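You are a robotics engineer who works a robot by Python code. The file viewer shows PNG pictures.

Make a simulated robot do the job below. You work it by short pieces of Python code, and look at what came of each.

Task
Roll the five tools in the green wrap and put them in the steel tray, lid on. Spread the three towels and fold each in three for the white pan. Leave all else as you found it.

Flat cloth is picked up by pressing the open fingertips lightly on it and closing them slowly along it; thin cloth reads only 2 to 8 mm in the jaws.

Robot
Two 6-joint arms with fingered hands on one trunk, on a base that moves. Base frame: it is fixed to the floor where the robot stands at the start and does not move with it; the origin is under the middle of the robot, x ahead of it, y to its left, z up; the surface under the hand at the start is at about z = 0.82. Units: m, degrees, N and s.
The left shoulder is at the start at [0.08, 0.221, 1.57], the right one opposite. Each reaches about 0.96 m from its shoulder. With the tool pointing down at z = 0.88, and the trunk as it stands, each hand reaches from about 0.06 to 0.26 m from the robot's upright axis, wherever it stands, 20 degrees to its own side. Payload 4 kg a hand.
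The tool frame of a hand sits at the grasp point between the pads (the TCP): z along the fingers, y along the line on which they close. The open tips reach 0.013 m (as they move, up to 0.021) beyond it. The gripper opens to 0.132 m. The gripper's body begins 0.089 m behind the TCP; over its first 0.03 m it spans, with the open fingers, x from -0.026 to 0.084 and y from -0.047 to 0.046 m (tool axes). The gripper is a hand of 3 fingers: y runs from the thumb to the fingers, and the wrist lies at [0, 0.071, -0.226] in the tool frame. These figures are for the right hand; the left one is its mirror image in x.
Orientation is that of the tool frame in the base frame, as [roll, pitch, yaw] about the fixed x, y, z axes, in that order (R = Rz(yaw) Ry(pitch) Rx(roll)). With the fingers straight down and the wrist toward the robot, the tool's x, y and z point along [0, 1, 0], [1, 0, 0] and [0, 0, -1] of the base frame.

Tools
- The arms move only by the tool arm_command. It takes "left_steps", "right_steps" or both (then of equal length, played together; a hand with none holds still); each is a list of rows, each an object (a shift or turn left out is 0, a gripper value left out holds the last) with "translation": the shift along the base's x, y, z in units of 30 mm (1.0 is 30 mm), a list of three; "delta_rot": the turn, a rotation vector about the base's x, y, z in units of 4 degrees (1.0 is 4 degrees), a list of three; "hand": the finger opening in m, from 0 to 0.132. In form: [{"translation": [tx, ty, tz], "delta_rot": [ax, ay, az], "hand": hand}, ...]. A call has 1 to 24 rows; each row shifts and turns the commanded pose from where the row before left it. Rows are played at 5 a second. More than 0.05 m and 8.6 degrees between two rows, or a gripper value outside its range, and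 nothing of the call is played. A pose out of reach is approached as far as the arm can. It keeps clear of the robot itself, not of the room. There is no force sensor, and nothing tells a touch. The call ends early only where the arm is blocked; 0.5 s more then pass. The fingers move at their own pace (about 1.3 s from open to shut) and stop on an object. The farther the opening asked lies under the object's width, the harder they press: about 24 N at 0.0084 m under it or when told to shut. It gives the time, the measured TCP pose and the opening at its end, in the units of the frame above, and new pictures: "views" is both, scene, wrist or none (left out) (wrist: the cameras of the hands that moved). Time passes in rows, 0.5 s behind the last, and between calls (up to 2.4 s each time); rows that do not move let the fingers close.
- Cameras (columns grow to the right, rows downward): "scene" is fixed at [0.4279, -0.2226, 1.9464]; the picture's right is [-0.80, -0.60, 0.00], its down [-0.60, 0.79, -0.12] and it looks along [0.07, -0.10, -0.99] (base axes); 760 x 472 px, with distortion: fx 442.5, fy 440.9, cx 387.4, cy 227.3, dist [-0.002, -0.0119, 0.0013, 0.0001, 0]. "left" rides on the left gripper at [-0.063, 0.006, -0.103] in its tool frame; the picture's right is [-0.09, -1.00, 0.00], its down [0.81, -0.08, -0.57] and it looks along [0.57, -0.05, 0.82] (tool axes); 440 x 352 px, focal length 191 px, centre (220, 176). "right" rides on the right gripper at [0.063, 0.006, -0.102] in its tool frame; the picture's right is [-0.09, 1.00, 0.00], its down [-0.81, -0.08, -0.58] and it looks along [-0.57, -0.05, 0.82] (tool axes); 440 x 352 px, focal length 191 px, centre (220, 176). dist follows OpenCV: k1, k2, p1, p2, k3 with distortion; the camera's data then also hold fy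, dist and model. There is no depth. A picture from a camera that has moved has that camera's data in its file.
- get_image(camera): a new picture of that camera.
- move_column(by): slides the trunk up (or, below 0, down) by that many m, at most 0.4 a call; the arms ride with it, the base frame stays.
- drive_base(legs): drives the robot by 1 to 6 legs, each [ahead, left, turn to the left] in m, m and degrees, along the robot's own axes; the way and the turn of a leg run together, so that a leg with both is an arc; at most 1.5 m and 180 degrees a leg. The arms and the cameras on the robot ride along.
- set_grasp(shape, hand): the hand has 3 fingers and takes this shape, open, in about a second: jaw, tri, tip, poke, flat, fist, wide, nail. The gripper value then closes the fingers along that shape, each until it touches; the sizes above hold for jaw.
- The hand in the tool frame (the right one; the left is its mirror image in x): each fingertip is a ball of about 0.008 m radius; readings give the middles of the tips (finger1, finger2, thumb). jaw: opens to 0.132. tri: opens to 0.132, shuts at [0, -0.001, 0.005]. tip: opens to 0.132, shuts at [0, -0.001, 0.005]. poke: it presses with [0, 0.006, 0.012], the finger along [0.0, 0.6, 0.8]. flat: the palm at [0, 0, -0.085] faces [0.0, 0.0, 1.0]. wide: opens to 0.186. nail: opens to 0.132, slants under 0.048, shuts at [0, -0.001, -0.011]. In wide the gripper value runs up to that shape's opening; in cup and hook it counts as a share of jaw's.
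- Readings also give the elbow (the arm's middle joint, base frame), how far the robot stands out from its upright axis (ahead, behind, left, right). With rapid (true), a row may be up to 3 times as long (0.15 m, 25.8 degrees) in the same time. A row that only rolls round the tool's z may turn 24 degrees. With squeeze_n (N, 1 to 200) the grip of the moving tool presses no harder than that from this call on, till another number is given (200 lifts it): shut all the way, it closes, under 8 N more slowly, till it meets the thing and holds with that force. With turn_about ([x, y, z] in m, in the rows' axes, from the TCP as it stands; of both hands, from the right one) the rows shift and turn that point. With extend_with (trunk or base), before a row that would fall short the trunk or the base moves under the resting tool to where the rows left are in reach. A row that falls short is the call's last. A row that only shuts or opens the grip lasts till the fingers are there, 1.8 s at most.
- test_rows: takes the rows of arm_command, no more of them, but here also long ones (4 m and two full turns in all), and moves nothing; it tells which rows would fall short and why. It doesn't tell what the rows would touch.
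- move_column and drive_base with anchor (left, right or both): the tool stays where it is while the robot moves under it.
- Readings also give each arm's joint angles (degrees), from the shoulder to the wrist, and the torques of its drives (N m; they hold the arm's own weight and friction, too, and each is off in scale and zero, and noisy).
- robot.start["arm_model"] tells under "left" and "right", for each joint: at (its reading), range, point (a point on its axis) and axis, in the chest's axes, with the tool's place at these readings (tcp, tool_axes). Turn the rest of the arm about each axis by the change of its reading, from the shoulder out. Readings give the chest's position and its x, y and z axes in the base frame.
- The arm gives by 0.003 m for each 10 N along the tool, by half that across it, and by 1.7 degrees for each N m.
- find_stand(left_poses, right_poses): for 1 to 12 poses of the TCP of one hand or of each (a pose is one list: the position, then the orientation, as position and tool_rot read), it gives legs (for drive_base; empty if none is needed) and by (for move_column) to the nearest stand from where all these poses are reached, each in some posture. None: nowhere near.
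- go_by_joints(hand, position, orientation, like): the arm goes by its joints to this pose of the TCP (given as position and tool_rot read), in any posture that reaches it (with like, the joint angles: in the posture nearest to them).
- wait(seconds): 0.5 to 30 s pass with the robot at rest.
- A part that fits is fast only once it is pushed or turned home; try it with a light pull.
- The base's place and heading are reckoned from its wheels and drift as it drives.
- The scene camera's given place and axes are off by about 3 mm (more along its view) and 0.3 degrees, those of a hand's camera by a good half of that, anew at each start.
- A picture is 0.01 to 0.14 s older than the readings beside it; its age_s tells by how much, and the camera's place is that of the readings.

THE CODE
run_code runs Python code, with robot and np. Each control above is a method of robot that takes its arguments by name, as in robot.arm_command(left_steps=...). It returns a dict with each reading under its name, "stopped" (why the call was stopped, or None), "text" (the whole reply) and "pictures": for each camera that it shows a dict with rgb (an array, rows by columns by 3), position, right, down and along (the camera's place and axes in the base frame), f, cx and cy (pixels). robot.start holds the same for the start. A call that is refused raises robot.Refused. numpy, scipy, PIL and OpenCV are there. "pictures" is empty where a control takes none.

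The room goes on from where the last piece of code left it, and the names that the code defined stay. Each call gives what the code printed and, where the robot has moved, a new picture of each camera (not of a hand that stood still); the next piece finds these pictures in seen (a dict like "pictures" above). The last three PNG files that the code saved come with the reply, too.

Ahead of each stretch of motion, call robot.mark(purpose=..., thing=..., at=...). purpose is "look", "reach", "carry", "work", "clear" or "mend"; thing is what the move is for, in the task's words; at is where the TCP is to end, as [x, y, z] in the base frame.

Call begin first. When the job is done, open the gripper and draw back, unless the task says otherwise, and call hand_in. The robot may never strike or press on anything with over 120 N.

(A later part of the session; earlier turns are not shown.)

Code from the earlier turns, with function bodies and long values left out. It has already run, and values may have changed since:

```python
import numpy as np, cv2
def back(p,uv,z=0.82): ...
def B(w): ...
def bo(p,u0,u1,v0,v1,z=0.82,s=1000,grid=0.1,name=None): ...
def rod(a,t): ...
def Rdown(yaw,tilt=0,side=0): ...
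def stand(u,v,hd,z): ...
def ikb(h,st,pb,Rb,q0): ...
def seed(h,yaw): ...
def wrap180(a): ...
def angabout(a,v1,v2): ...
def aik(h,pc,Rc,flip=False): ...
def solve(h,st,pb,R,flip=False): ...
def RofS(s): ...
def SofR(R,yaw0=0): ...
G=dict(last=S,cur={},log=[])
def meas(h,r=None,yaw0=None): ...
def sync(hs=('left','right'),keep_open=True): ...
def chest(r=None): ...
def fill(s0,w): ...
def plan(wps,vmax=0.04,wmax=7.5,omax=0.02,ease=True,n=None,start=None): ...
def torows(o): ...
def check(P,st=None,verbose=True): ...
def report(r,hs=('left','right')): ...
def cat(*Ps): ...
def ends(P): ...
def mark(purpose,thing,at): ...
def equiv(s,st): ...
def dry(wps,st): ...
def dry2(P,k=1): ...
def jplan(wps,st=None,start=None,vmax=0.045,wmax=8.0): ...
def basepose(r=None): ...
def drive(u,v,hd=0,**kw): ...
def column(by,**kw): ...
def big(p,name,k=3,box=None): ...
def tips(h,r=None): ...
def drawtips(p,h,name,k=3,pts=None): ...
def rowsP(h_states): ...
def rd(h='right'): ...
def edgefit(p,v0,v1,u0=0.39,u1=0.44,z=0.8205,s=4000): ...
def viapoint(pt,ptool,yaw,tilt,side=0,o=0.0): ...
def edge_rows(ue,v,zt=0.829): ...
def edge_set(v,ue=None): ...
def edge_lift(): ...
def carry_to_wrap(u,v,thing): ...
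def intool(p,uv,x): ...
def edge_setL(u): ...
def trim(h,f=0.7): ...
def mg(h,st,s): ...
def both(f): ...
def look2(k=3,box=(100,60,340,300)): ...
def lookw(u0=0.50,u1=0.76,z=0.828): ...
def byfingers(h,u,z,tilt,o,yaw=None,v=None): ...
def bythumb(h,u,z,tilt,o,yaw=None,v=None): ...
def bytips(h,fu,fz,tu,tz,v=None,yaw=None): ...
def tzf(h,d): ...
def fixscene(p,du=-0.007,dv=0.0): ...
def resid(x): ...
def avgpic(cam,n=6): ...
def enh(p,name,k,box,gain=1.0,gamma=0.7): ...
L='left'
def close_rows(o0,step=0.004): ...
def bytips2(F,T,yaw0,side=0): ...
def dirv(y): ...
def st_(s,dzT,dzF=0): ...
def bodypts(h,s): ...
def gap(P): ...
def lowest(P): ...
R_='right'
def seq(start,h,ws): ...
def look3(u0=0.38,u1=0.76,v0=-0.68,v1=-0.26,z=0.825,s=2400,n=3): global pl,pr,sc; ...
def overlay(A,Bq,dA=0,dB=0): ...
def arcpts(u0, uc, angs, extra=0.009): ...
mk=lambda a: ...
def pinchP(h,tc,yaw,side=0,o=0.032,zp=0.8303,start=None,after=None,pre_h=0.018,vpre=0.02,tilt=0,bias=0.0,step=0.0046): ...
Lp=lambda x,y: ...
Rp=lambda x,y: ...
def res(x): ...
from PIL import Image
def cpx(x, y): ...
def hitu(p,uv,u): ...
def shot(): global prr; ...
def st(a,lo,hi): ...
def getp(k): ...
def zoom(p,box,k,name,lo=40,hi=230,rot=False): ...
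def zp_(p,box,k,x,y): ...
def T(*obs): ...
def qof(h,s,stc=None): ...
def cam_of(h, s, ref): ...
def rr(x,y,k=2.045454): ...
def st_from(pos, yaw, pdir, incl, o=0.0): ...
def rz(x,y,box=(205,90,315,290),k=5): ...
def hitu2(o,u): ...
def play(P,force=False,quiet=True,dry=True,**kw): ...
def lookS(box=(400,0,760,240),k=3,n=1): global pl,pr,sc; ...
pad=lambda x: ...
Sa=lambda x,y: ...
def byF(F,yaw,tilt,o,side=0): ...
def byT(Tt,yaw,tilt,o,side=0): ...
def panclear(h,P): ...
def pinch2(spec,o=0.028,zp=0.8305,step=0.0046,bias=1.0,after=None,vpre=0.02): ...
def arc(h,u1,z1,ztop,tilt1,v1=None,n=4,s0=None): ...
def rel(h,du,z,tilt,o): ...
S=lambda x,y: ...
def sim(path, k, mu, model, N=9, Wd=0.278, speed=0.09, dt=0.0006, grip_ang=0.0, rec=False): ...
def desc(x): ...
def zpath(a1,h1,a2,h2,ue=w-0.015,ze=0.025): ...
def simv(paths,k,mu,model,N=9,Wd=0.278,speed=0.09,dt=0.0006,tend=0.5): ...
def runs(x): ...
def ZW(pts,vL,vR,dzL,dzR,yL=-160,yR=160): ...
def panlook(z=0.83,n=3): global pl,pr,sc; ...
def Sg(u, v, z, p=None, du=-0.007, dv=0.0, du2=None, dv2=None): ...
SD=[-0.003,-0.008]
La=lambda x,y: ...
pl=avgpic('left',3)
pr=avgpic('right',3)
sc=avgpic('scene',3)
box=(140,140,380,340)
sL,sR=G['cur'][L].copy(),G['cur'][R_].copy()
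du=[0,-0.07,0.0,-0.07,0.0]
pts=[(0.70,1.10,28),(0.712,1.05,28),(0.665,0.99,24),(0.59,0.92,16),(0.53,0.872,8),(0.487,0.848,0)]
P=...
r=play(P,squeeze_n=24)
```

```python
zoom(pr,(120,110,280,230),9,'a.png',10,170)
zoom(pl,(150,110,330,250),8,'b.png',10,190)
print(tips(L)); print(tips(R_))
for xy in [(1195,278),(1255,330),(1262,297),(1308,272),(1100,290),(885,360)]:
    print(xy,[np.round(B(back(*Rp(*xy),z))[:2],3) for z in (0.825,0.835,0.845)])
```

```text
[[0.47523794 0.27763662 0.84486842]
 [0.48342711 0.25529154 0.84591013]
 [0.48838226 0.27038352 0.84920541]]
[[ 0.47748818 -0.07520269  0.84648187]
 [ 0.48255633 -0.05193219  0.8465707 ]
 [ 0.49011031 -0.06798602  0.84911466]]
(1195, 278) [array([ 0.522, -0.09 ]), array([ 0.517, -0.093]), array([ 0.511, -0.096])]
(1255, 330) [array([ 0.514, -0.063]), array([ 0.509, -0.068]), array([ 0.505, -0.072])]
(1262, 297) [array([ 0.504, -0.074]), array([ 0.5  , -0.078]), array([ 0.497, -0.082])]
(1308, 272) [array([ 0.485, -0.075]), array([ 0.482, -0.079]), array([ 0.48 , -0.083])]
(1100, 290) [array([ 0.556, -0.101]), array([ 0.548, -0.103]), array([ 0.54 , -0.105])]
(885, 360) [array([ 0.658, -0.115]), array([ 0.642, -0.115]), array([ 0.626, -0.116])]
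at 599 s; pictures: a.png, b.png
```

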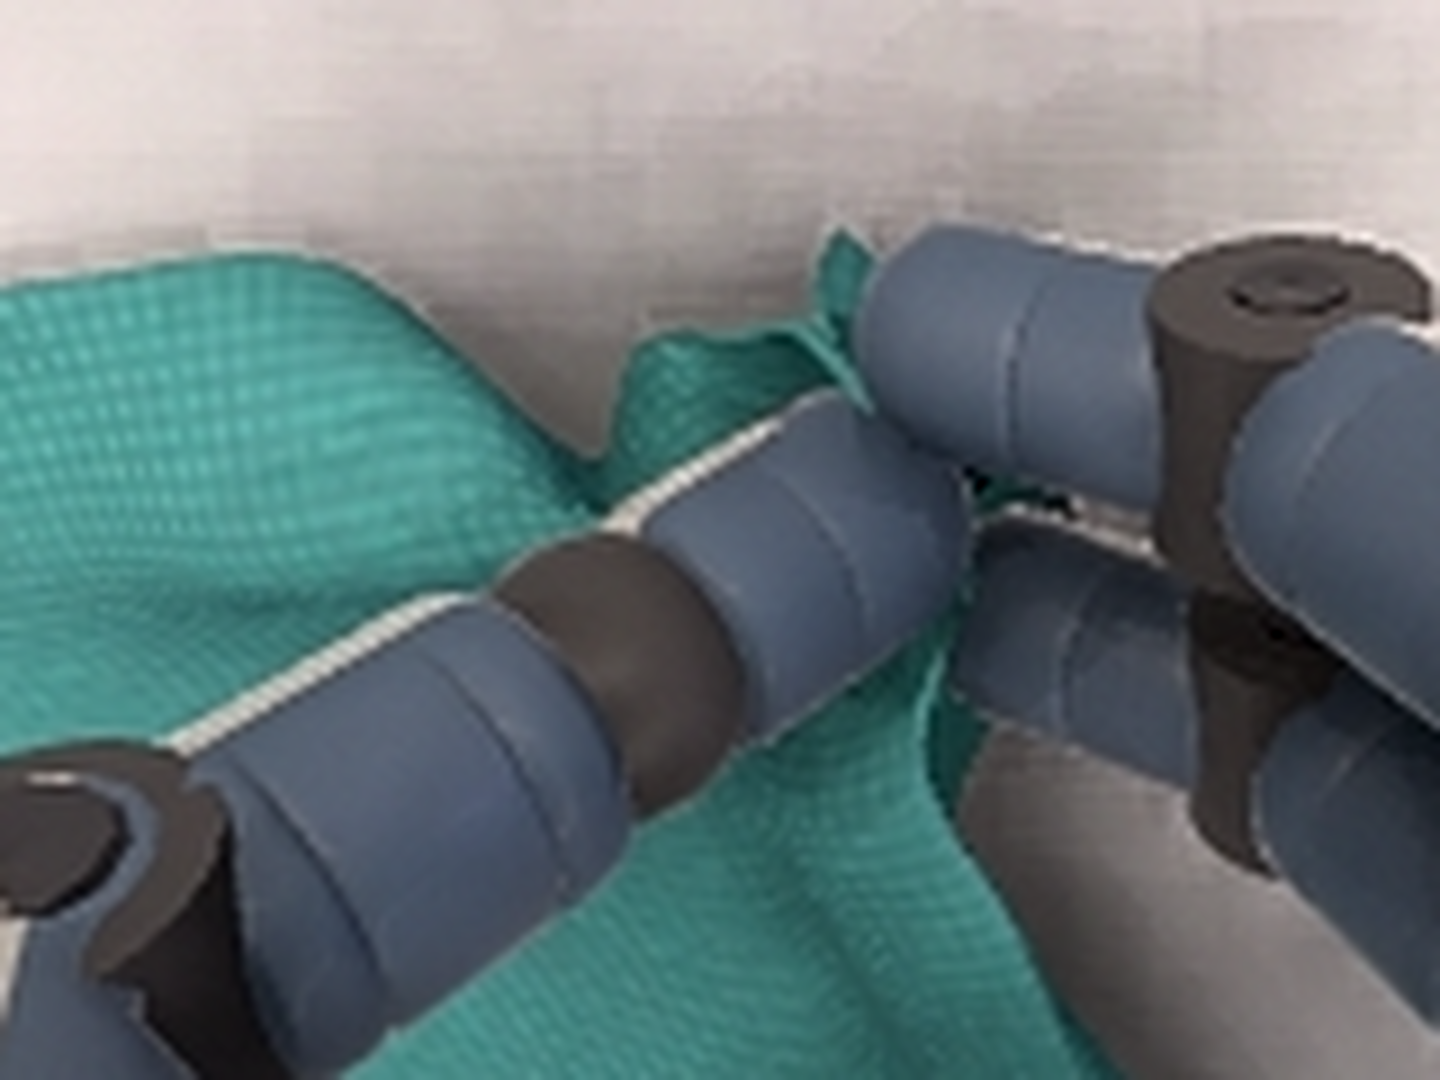

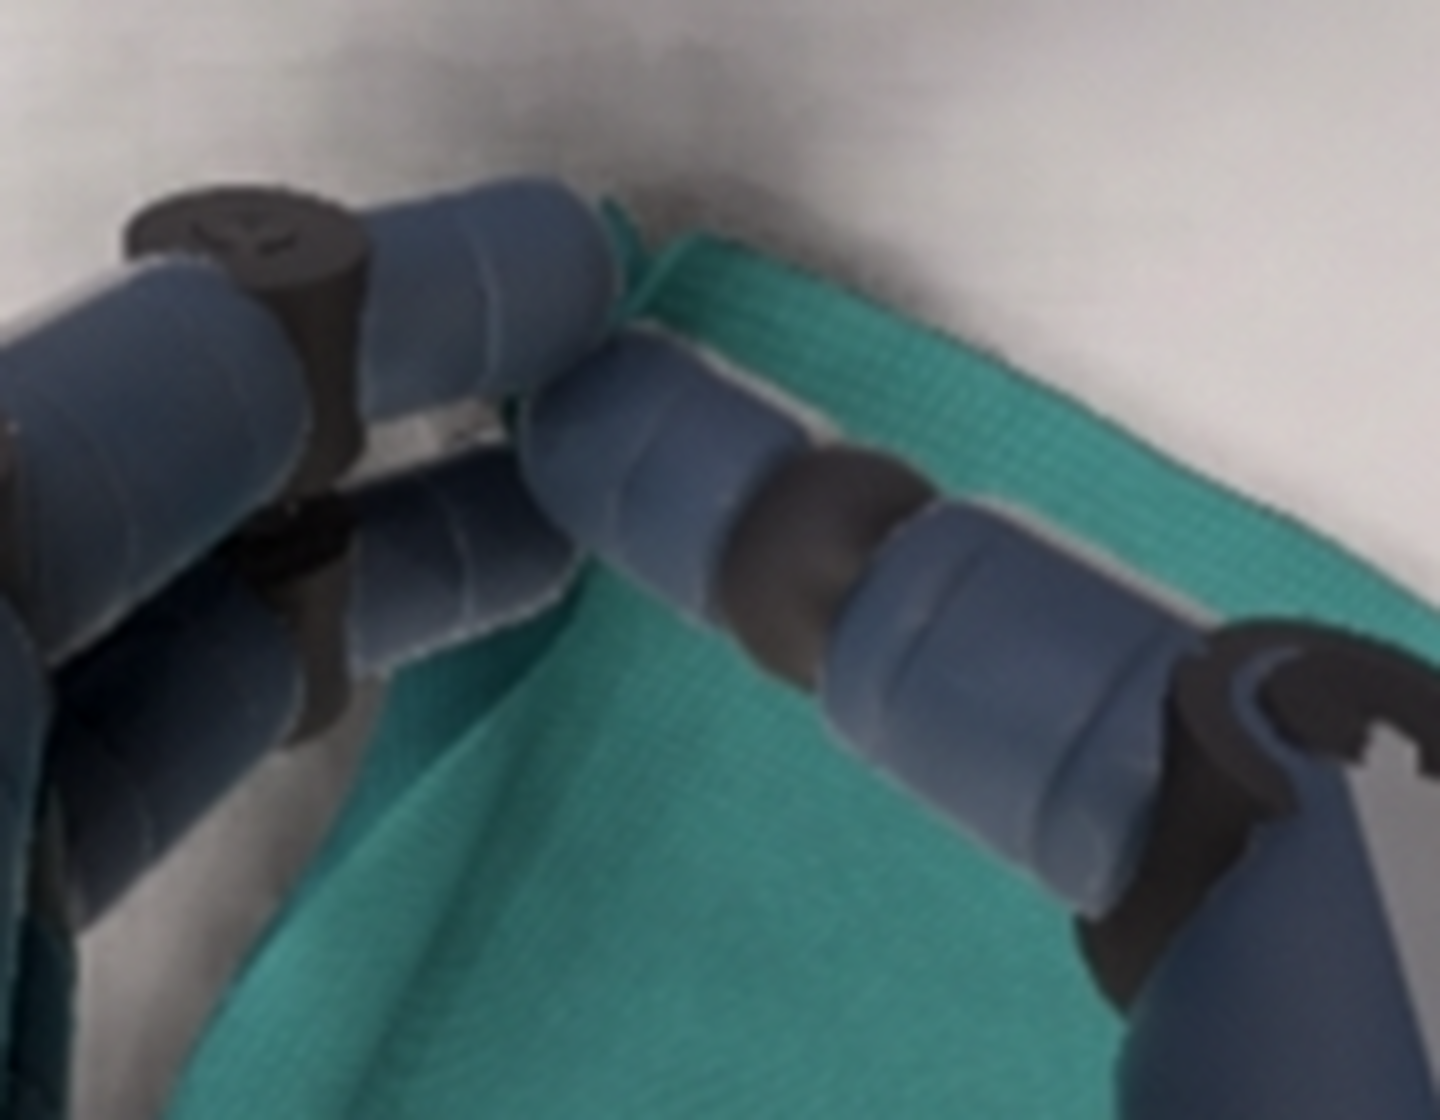

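```python
for o in (0,0.008,0.02,0.03,0.045,0.06,0.08):
    print(o,np.round(byF([0,0,0],180,0,o),4),np.round(byT([0,0,0],180,0,o),4))
```

```text
0 [  0.0085  -0.       0.005  180.       0.       0.       0.    ] [ -0.009    0.       0.0035 180.       0.       0.       0.    ]
0.008 [  0.0125  -0.       0.005  180.       0.       0.       0.008 ] [ -0.013    0.       0.0035 180.       0.       0.       0.008 ]
0.02 [  0.0185  -0.       0.005  180.       0.       0.       0.02  ] [ -0.019    0.       0.0035 180.       0.       0.       0.02  ]
0.03 [  0.0235  -0.       0.005  180.       0.       0.       0.03  ] [ -0.024    0.       0.0035 180.       0.       0.       0.03  ]
0.045 [  0.031  -0.      0.005 180.      0.      0.      0.045] [ -0.0315   0.       0.0035 180.       0.       0.       0.045 ]
0.06 [  0.0385  -0.       0.005  180.       0.       0.       0.06  ] [ -0.039    0.       0.0035 180.       0.       0.       0.06  ]
0.08 [  0.0485  -0.       0.005  180.       0.       0.       0.08  ] [ -0.049    0.       0.0035 180.       0.       0.       0.08  ]
at 599 s; pictures: none, as the robot has not moved
```

```python
def releaseP(hs=(L,R_),fwd=0.006,zp=0.832,o1=0.056,zup=0.87,out=0.004,uback=0.0):
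    ws={}
    for h in hs:
        s=G['cur'][h]; d=dirv(s[3]); sg=1 if h==L else -1
        u0,v0=s[0]+fwd,s[1]; w=[dict(u=u0,z=zp+0.004,tilt=0,o=0.0)]
        for o in (0.016,0.036,o1):
            f=(o-0.008)/2
            w.append(dict(u=u0+d[0]*f,v=v0+d[1]*f+sg*out*o/o1,z=zp,o=o))
        ws[h]=w
    P1=plan(ws,vmax=0.007,omax=0.008)
    P2=plan({h:[dict(z=zup,u=P1[h][-1][0]+uback)] for h in hs},vmax=0.015,start=ends(P1))
    return cat(P1,P2)
P=releaseP(zup=0.875)
print(np.round(P[L],4))
mark('clear','teal towel',list(P[R_][-1][:3]))
r=play(P,squeeze_n=24)
look3(0.38,0.82,-0.18,0.36,s=2000)
```

```text
[[   0.487     0.268     0.848  -160.        0.        0.        0.    ]
 [   0.4895    0.268     0.844  -160.        0.        0.        0.    ]
 [   0.4926    0.268     0.8377 -160.        0.        0.        0.    ]
 [   0.4926    0.268     0.8344 -160.        0.        0.        0.0022]
 [   0.4904    0.2679    0.8323 -160.        0.        0.        0.0118]
 [   0.4876    0.2675    0.832  -160.        0.        0.        0.0203]
 [   0.4838    0.2667    0.832  -160.        0.        0.        0.0283]
 [   0.4798    0.2658    0.832  -160.        0.        0.        0.0362]
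 [   0.476     0.265     0.832  -160.        0.        0.        0.0441]
 [   0.4723    0.2642    0.832  -160.        0.        0.        0.052 ]
 [   0.4704    0.2638    0.832  -160.        0.        0.        0.056 ]
 [   0.4704    0.2638    0.8392 -160.        0.        0.        0.056 ]
 [   0.4704    0.2638    0.8535 -160.        0.        0.        0.056 ]
 [   0.4704    0.2638    0.8678 -160.        0.        0.        0.056 ]
 [   0.4704    0.2638    0.875  -160.        0.        0.        0.056 ]]
at 602 s; pictures: scene, right, left, lr.png, o0.png
```

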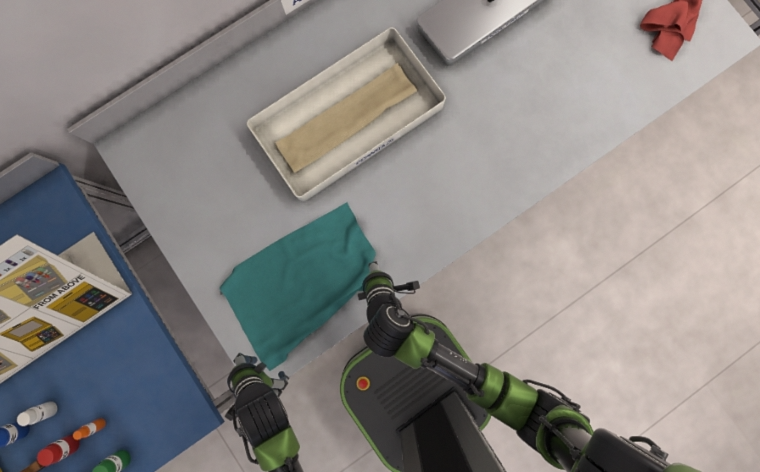

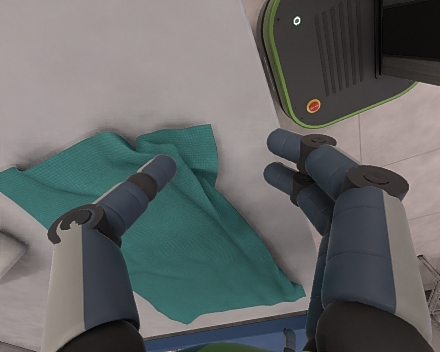

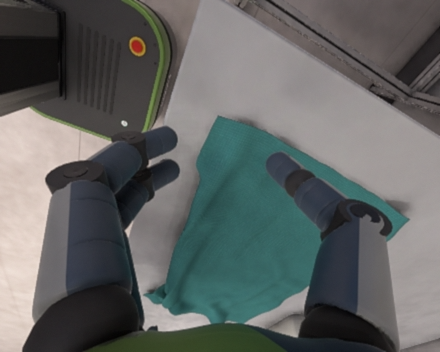

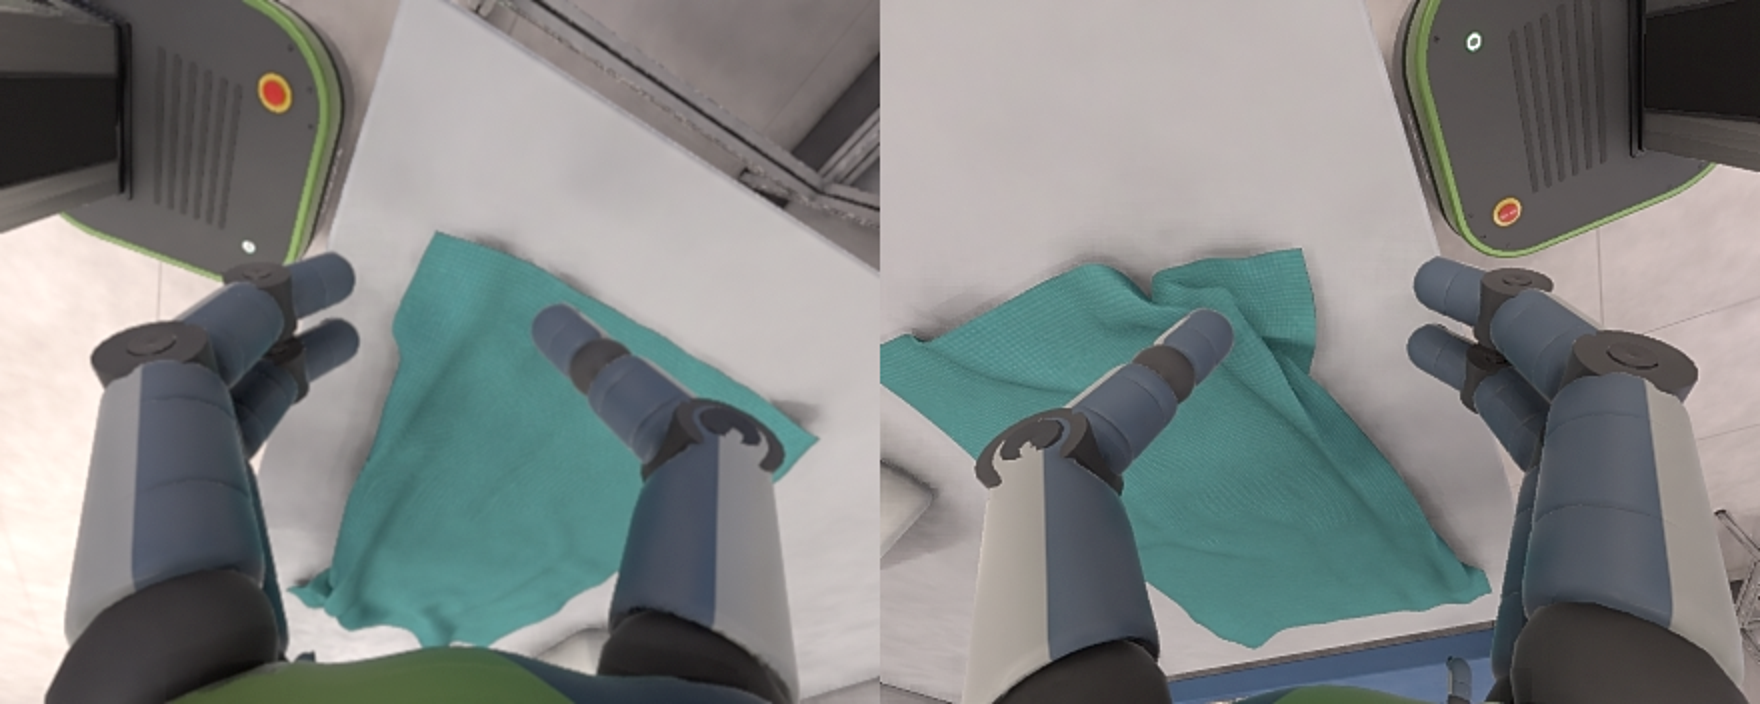

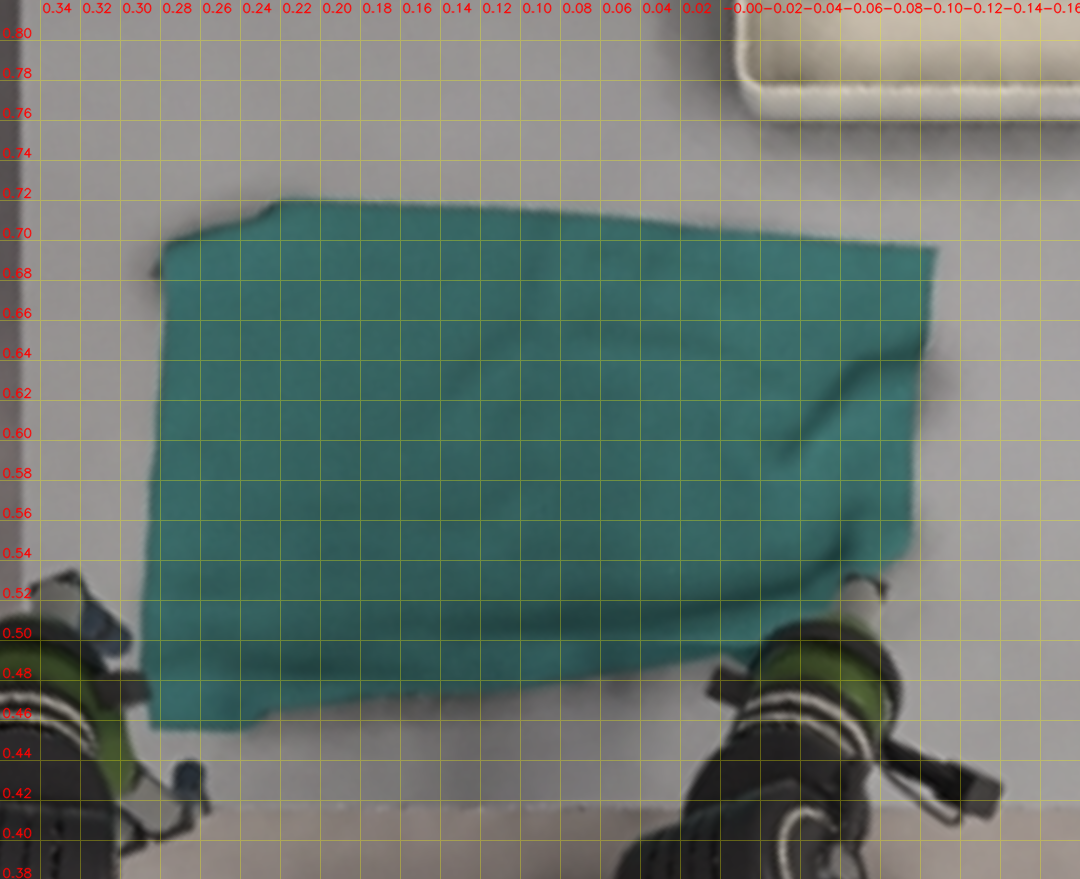

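```python
a=st(bo(pr,0.42,0.72,-0.16,0.10,z=0.823,s=3000,grid=0.02),10,190)
b=st(bo(pl,0.42,0.72,0.06,0.32,z=0.823,s=3000,grid=0.02),10,190)
Image.fromarray(np.hstack([b,a])).save('a.png')
for xy in [(1301,249),(1315,320),(1310,375),(1235,257),(1152,275),(1152,303),(1095,265),(915,337)]:
    print(xy,[np.round(B(back(*Rp(*xy),z))[:2],3) for z in (0.823,0.835)])
for xy in [(437,232),(392,325),(400,350),(818,438)]:
    print(xy,[np.round(B(back(*Lp(*xy),z))[:2],3) for z in (0.823,0.835)])
```

```text
(1301, 249) [array([ 0.474, -0.07 ]), array([ 0.471, -0.073])]
(1315, 320) [array([ 0.483, -0.037]), array([ 0.48 , -0.043])]
(1310, 375) [array([ 0.5  , -0.008]), array([ 0.495, -0.017])]
(1235, 257) [array([ 0.5  , -0.078]), array([ 0.496, -0.081])]
(1152, 275) [array([ 0.537, -0.087]), array([ 0.53 , -0.089])]
(1152, 303) [array([ 0.546, -0.076]), array([ 0.538, -0.079])]
(1095, 265) [array([ 0.556, -0.101]), array([ 0.547, -0.102])]
(915, 337) [array([ 0.66, -0.11]), array([ 0.643, -0.11 ])]
(437, 232) [array([0.462, 0.277]), array([0.46, 0.28])]
(392, 325) [array([0.461, 0.228]), array([0.459, 0.235])]
(400, 350) [array([0.47 , 0.216]), array([0.467, 0.225])]
(818, 438) [array([0.715, 0.262]), array([0.694, 0.266])]
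at 602 s; pictures: a.png
```

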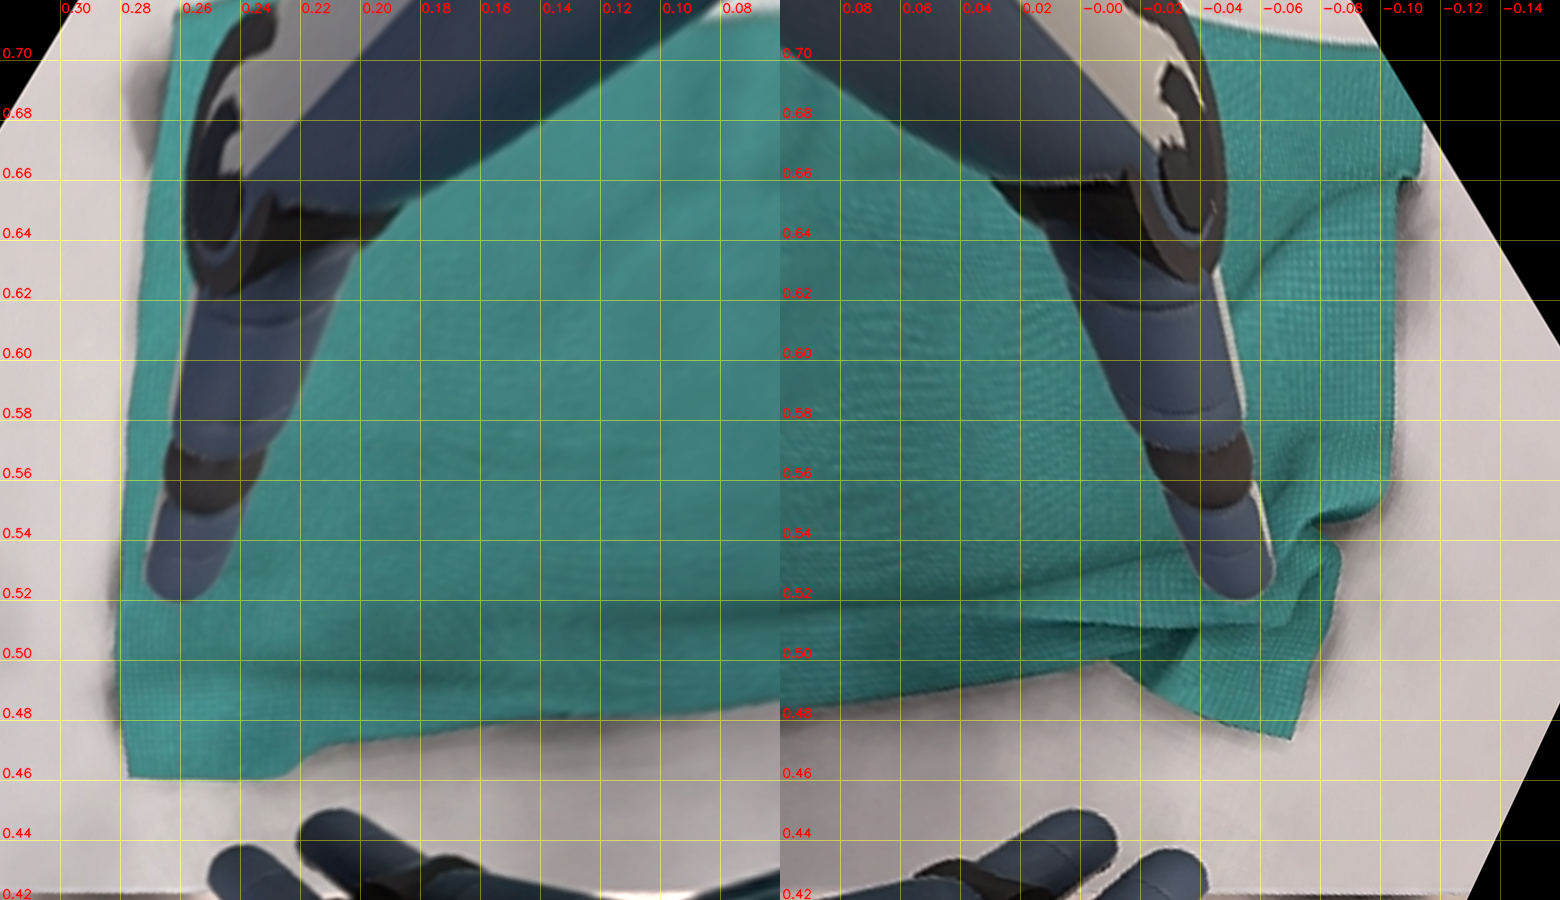

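```python
best=[]
for yl in (-150,-130,-110,-90):
  for tl in (-10,0,10,20):
    for sd in (0,15,30):
      sl=byF([0.682,-0.088,0.8265],yl,tl,0.03,sd); sl2=sl+np.r_[0.018,0,0,0,0,0,0]
      sr=byT([0.492,-0.06,0.828],160,-4,0.056,0)
      P={L:np.array([sl,sl2]),R_:np.array([sr,sr])}
      th=sl[:3]+RofS(sl)@np.array([0,-0.024,0.0035])
      f1=sl[:3]+RofS(sl)@np.array([0.012,0.0235,0.005]); f2=sl[:3]+RofS(sl)@np.array([-0.012,0.0235,0.005])
      m=check(P,verbose=False)
      best.append((yl,tl,sd,round(m,0),gap(P)[0],round(panclear(L,P),3),np.round(th,3),round(f1[2],4),round(f2[2],4)))
for b in best:
    if b[3]>3 and b[4]>0.02 and b[5]>0.005: print(b)
```

```text
(-130, -10, 30, np.float64(31.0), np.float64(0.035), np.float64(0.015), array([ 0.712, -0.052,  0.82 ]), np.float64(0.8324), np.float64(0.8206))
at 602 s; pictures: none, as the robot has not moved
```

```python
def tipsS(s):
    Rm=RofS(s);o=s[6]
    return np.array([s[:3]+Rm@np.array(x) for x in ([0.012,o/2+0.0085,0.005],[-0.012,o/2+0.0085,0.005],[0,-o/2-0.009,0.0035])])
res=[]
for yl in (-170,-160,-145,-130):
  for tl in (-16,-10):
    for sd in (10,20,30):
     for sdr in (0,-12,-20):
      sl=byT([0.684,-0.085,0.8275],yl,tl,0.056,sd); sl2=sl+np.r_[0.015,0,0,0,0,0,0]
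      sr=byT([0.492,-0.06,0.828],160,-6,0.056,sdr); sr2=sr+np.r_[-0.03,-0.02,0,0,0,0,0]
      P={L:np.array([sl,sl2]),R_:np.array([sr,sr2])}
      res.append((yl,tl,sd,sdr,round(float(check(P,verbose=False))),float(gap(P)[0]),round(float(panclear(L,P)),3),np.round(tipsS(sl)[:2,2],3),np.round(tipsS(sr)[:2,2],3)))
for b in res:
    if b[4]>3 and b[5]>0.015 and b[6]>0.0: print(b)
print(res[:6])
```

```text
(-170, -16, 20, 0, 29, 0.07, 0.023, array([0.85 , 0.842]), array([0.834, 0.834]))
(-170, -16, 20, -12, 29, 0.083, 0.023, array([0.85 , 0.842]), array([0.832, 0.837]))
(-170, -16, 20, -20, 29, 0.086, 0.023, array([0.85 , 0.842]), array([0.83 , 0.838]))
(-170, -16, 30, 0, 38, 0.068, 0.026, array([0.852, 0.841]), array([0.834, 0.834]))
(-170, -16, 30, -12, 36, 0.082, 0.026, array([0.852, 0.841]), array([0.832, 0.837]))
(-170, -16, 30, -20, 30, 0.085, 0.026, array([0.852, 0.841]), array([0.83 , 0.838]))
(-170, -10, 10, 0, 22, 0.053, 0.026, array([0.841, 0.837]), array([0.834, 0.834]))
(-170, -10, 10, -12, 22, 0.071, 0.026, array([0.841, 0.837]), array([0.832, 0.837]))
(-170, -10, 10, -20, 22, 0.083, 0.026, array([0.841, 0.837]), array([0.83 , 0.838]))
(-170, -10, 20, 0, 38, 0.045, 0.028, array([0.843, 0.835]), array([0.834, 0.834]))
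(-170, -10, 20, -12, 36, 0.071, 0.028, array([0.843, 0.835]), array([0.832, 0.837]))
(-170, -10, 20, -20, 30, 0.081, 0.028, array([0.843, 0.835]), array([0.83 , 0.838]))
(-170, -10, 30, 0, 38, 0.045, 0.03, array([0.845, 0.833]), array([0.834, 0.834]))
(-170, -10, 30, -12, 36, 0.076, 0.03, array([0.845, 0.833]), array([0.832, 0.837]))
(-170, -10, 30, -20, 30, 0.08, 0.03, array([0.845, 0.833]), array([0.83 , 0.838]))
(-160, -16, 20, 0, 32, 0.057, 0.027, array([0.85 , 0.842]), array([0.834, 0.834]))
(-160, -16, 20, -12, 32, 0.082, 0.027, array([0.85 , 0.842]), array([0.832, 0.837]))
(-160, -16, 20, -20, 30, 0.085, 0.027, array([0.85 , 0.842]), array([0.83 , 0.838]))
(-160, -16, 30, 0, 38, 0.047, 0.031, array([0.852, 0.841]), array([0.834, 0.834]))
(-160, -16, 30, -12, 36, 0.078, 0.031, array([0.852, 0.841]), array([0.832, 0.837]))
(-160, -16, 30, -20, 30, 0.081, 0.031, array([0.852, 0.841]), array([0.83 , 0.838]))
(-160, -10, 20, 0, 38, 0.033, 0.032, array([0.843, 0.835]), array([0.834, 0.834]))
(-160, -10, 20, -12, 36, 0.057, 0.032, array([0.843, 0.835]), array([0.832, 0.837]))
(-160, -10, 20, -20, 30, 0.077, 0.032, array([0.843, 0.835]), array([0.83 , 0.838]))
(-160, -10, 30, 0, 38, 0.024, 0.035, array([0.845, 0.833]), array([0.834, 0.834]))
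(-160, -10, 30, -12, 36, 0.056, 0.035, array([0.845, 0.833]), array([0.832, 0.837]))
(-160, -10, 30, -20, 30, 0.075, 0.035, array([0.845, 0.833]), array([0.83 , 0.838]))
(-145, -16, 20, 0, 31, 0.043, 0.034, array([0.85 , 0.842]), array([0.834, 0.834]))
(-145, -16, 20, -12, 31, 0.064, 0.034, array([0.85 , 0.842]), array([0.832, 0.837]))
(-145, -16, 20, -20, 30, 0.083, 0.034, array([0.85 , 0.842]), array([0.83 , 0.838]))
(-145, -16, 30, 0, 38, 0.02, 0.04, array([0.852, 0.841]), array([0.834, 0.834]))
(-145, -16, 30, -12, 36, 0.048, 0.04, array([0.852, 0.841]), array([0.832, 0.837]))
(-145, -16, 30, -20, 30, 0.07, 0.04, array([0.852, 0.841]), array([0.83 , 0.838]))
(-145, -10, 20, 0, 34, 0.024, 0.038, array([0.843, 0.835]), array([0.834, 0.834]))
(-145, -10, 20, -12, 34, 0.041, 0.038, array([0.843, 0.835]), array([0.832, 0.837]))
(-145, -10, 20, -20, 30, 0.059, 0.038, array([0.843, 0.835]), array([0.83 , 0.838]))
(-145, -10, 30, -12, 36, 0.026, 0.043, array([0.845, 0.833]), array([0.832, 0.837]))
(-145, -10, 30, -20, 30, 0.047, 0.043, array([0.845, 0.833]), array([0.83 , 0.838]))
(-130, -16, 20, 0, 25, 0.038, 0.042, array([0.85 , 0.842]), array([0.834, 0.834]))
(-130, -16, 20, -12, 25, 0.053, 0.042, array([0.85 , 0.842]), array([0.832, 0.837]))
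(-130, -16, 20, -20, 25, 0.069, 0.042, array([0.85 , 0.842]), array([0.83 , 0.838]))
(-130, -16, 30, -12, 36, 0.025, 0.049, array([0.852, 0.841]), array([0.832, 0.837]))
(-130, -16, 30, -20, 30, 0.045, 0.049, array([0.852, 0.841]), array([0.83 , 0.838]))
(-130, -10, 20, 0, 21, 0.026, 0.045, array([0.843, 0.835]), array([0.834, 0.834]))
(-130, -10, 20, -12, 21, 0.036, 0.045, array([0.843, 0.835]), array([0.832, 0.837]))
(-130, -10, 20, -20, 21, 0.049, 0.045, array([0.843, 0.835]), array([0.83 , 0.838]))
(-130, -10, 30, -20, 30, 0.024, 0.049, array([0.845, 0.833]), array([0.83 , 0.838]))
[(-170, -16, 10, 0, -13, 0.078, 0.021, array([0.848, 0.844]), array([0.834, 0.834])), (-170, -16, 10, -12, -13, 0.085, 0.021, array([0.848, 0.844]), array([0.832, 0.837])), (-170, -16, 10, -20, -13, 0.087, 0.021, array([0.848, 0.844]), array([0.83 , 0.838])), (-170, -16, 20, 0, 29, 0.07, 0.023, array([0.85 , 0.842]), array([0.834, 0.834])), (-170, -16, 20, -12, 29, 0.083, 0.023, array([0.85 , 0.842]), array([0.832, 0.837])), (-170, -16, 20, -20, 29, 0.086, 0.023, array([0.85 , 0.842]), array([0.83 , 0.838]))]
at 602 s; pictures: none, as the robot has not moved
```

```python
sl=byT([0.684,-0.090,0.8275],-160,-12,0.056,24); sr=byT([0.492,-0.060,0.828],160,-9,0.056,-10)
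up=np.r_[0,0,1,0,0,0,0]
P1=plan({L:[list(sl+np.r_[-0.05,0.1,0.045,0,0,0,0]),list(sl+0.02*up),list(sl)],R_:[list(0.4*G['cur'][R_]+0.6*(sr+0.04*up)),list(sr+0.02*up),list(sr)]},vmax=[0.045,0.035,0.008])
P2=plan({L:[list(sl+np.r_[0.016,-0.002,0,0,0,0,0])],R_:[list(sr+np.r_[-0.035,-0.024,0,0,0,0,0])]},vmax=0.007,start=ends(P1))
P=cat(P1,P2); print(check(P),gap(P),panclear(L,P),len(P[L]))
mark('work','teal towel',list(P[R_][-1][:3]))
r=play(P,squeeze_n=24)
print(tips(L)[2],tips(R_)[2])
look3(0.38,0.82,-0.18,0.36,s=2000)
```

```text
left rows 22 margin 27 at 0 max joint step 11 end q [-35, 34, 40, -18, -43, -105]
right rows 22 margin 34 at 7 max joint step 2 end q [-13, -22, 111, -12, -59, -138]
28.43792878646795 (np.float64(0.047), 10) 0.030533409511217316 23
[ 0.70030291 -0.09335824  0.8330081 ] [ 0.45612603 -0.08542698  0.83146715]
at 607 s; pictures: scene, right, left, lr.png, o0.png
```

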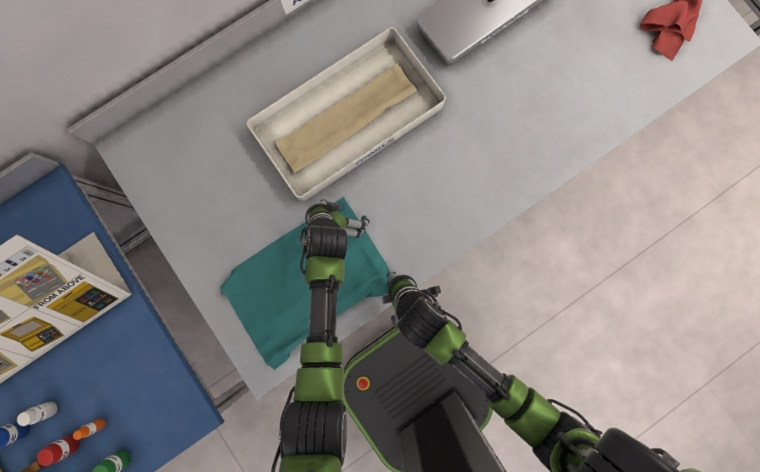

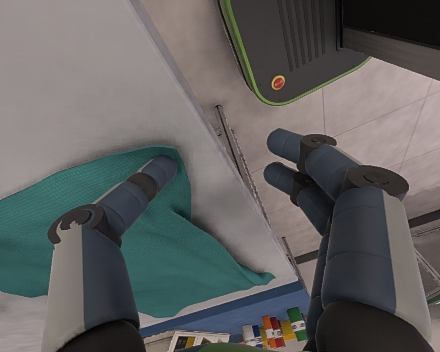

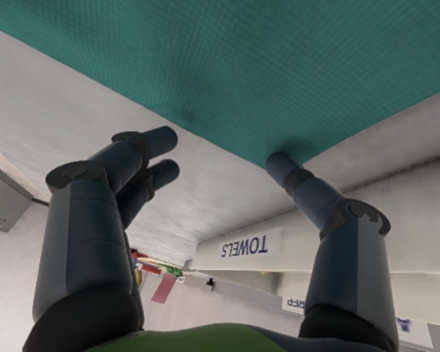

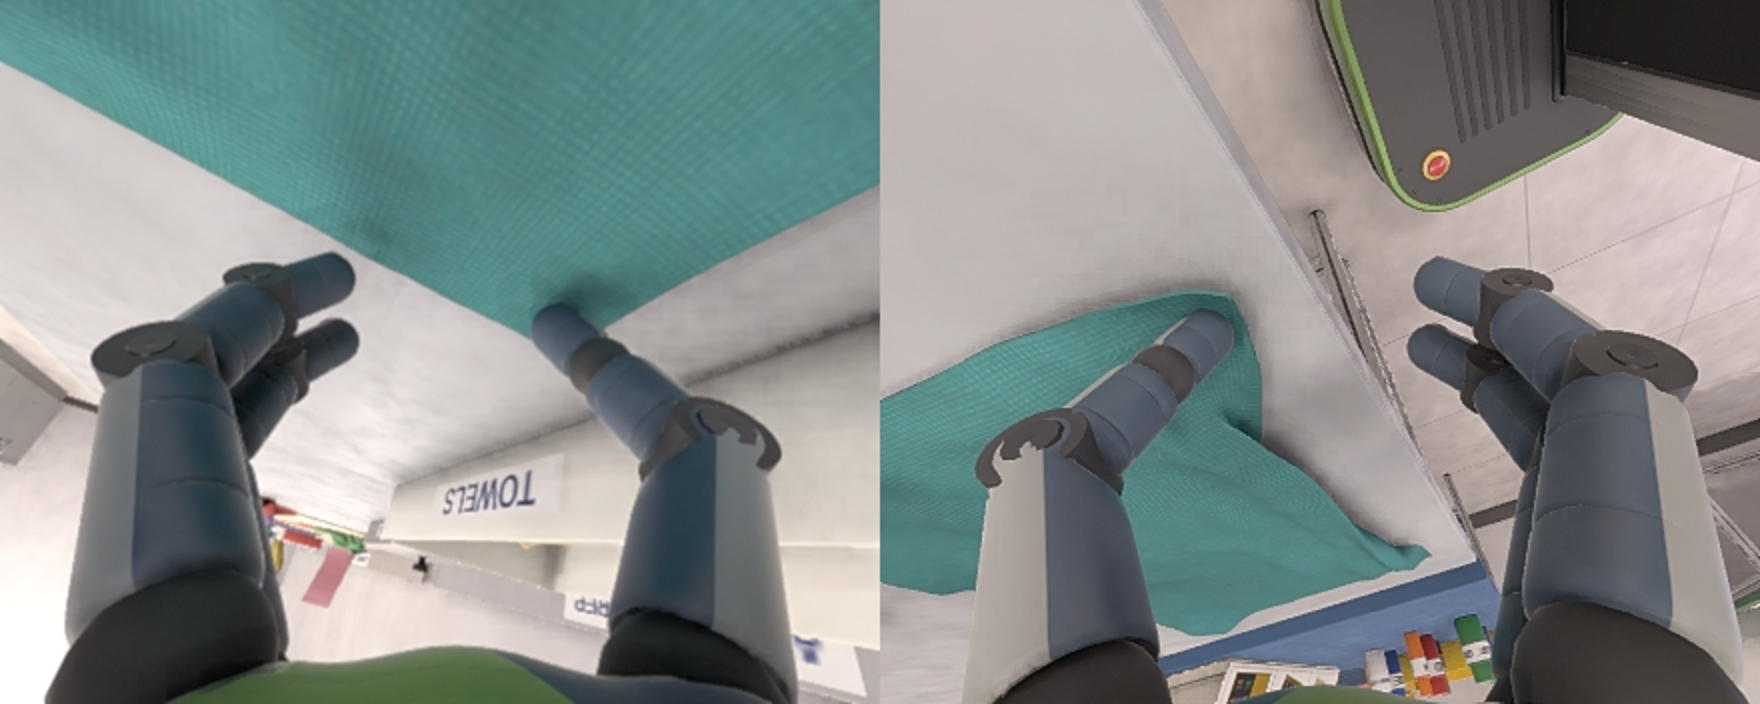

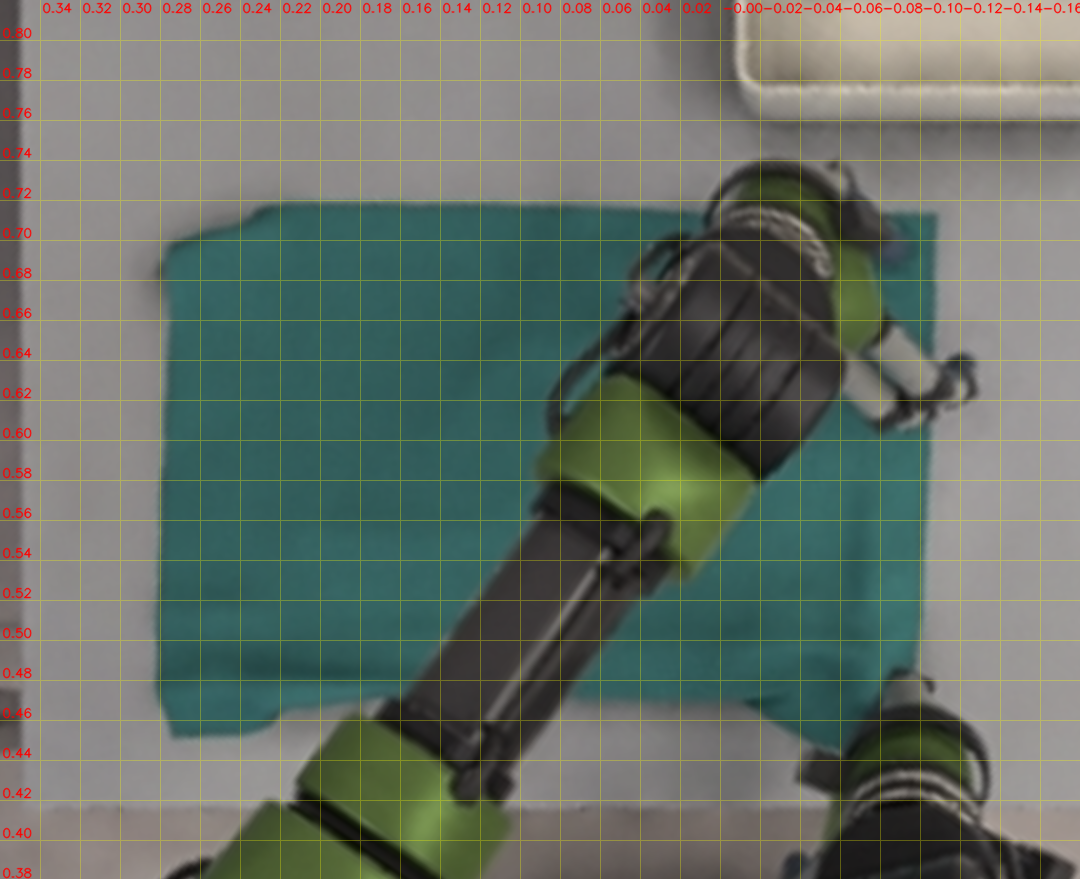

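```python
s0=G['cur'][L].copy()
sl=byT([0.470,0.256,0.828],-160,-9,0.056,6)
P1=plan({L:[list(s0+0.025*up),list(sl+np.r_[0.02,-0.04,0.04,0,0,0,0]),list(sl+0.018*up),list(sl)]},vmax=[0.015,0.045,0.03,0.008])
print(check(P1),gap(P1))
mark('reach','teal towel',list(sl[:3]))
P1a={L:P1[L][:-3]}
r=play(P1a,squeeze_n=24)
look3(0.38,0.82,-0.18,0.36,s=2000)
print(np.round(P1[L][-4:],3))
```

```text
left rows 19 margin 24 at 16 max joint step 8 end q [-8, -19, 110, -11, -61, -147]
24.381557949378333 (np.float64(0.094), 7)
[[   0.436    0.244    0.852 -160.      -9.       6.       0.056]
 [   0.436    0.244    0.845 -160.      -9.       6.       0.056]
 [   0.436    0.244    0.839 -160.      -9.       6.       0.056]
 [   0.436    0.244    0.837 -160.      -9.       6.       0.056]]
at 612 s; pictures: scene, left, lr.png, o0.png
```

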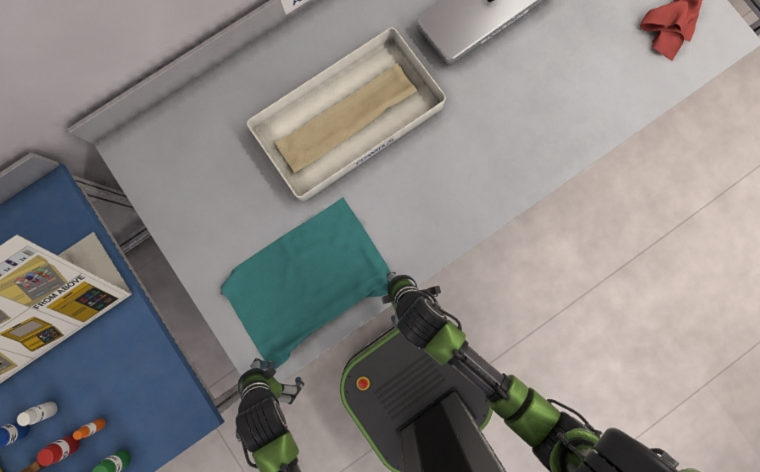

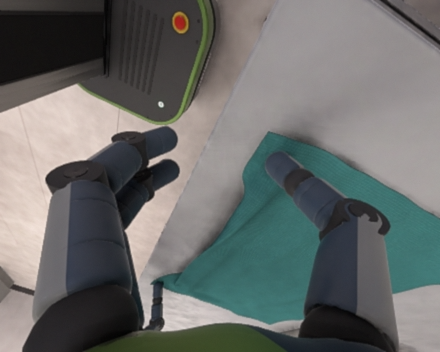

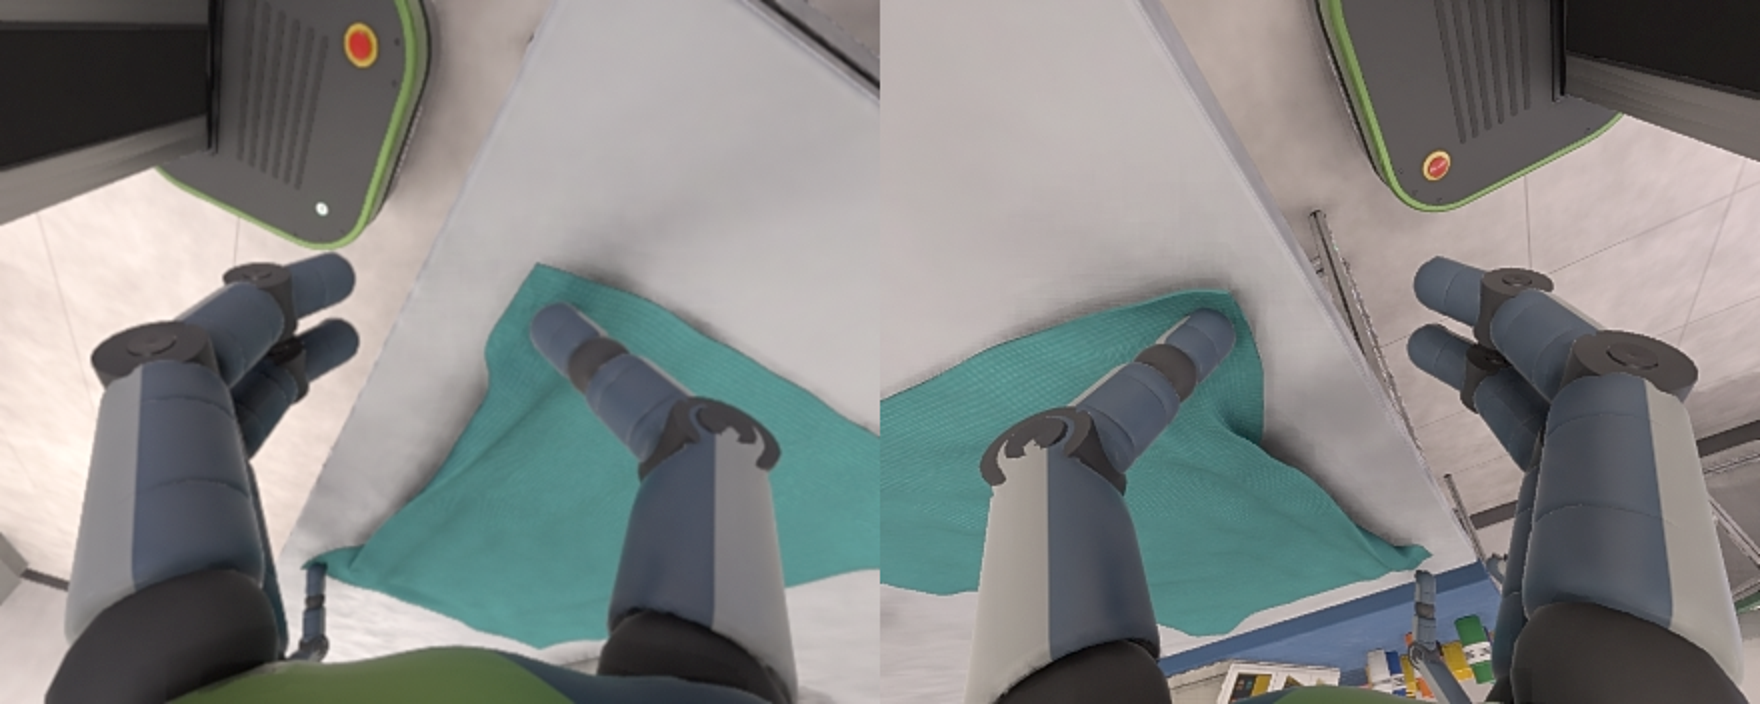

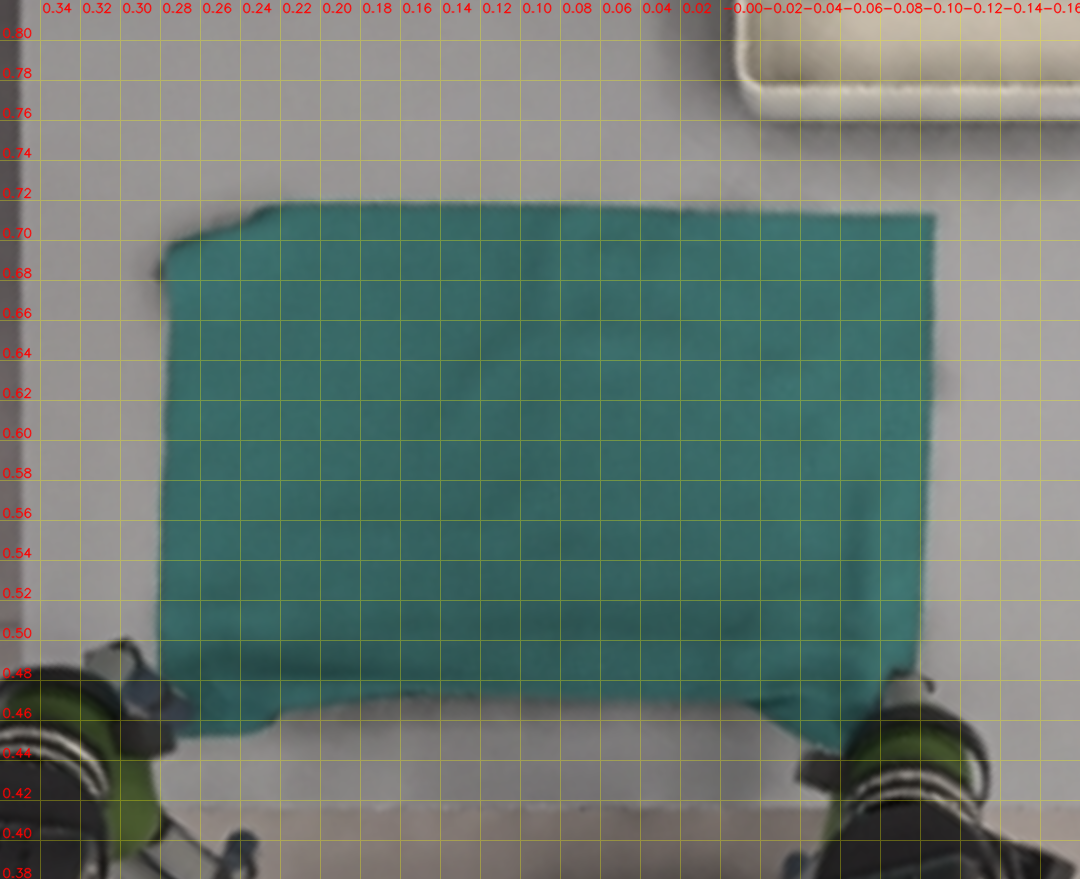

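```python
Pd=plan({L:[list(sl+np.r_[0,0.003,0,0,0,0,0])]},vmax=0.007); Pd[R_]=np.repeat(G['cur'][R_][None],len(Pd[L]),0)
P2=plan({L:[list(sl+np.r_[-0.020,0.028,0,0,0,0,0])],R_:[list(G['cur'][R_]+np.r_[0,-0.008,0,0,0,0,0])]},vmax=0.007,start=ends(Pd))
P=cat(Pd,P2); print(check(P))
mark('work','teal towel',list(P[L][-1][:3]))
r=play(P,squeeze_n=24)
print(tips(L)[2],tips(R_)[2])
look3(0.38,0.82,-0.18,0.36,s=2000)
```

```text
left rows 10 margin 18 at 10 max joint step 1 end q [-2, -23, 112, -8, -59, -154]
right rows 10 margin 32 at 10 max joint step 0 end q [-11, -23, 112, -11, -59, -140]
18.134842794603856
[0.45274912 0.28238642 0.82969779] [ 0.45647641 -0.09070174  0.8315354 ]
at 615 s; pictures: scene, right, left, lr.png, o0.png
```

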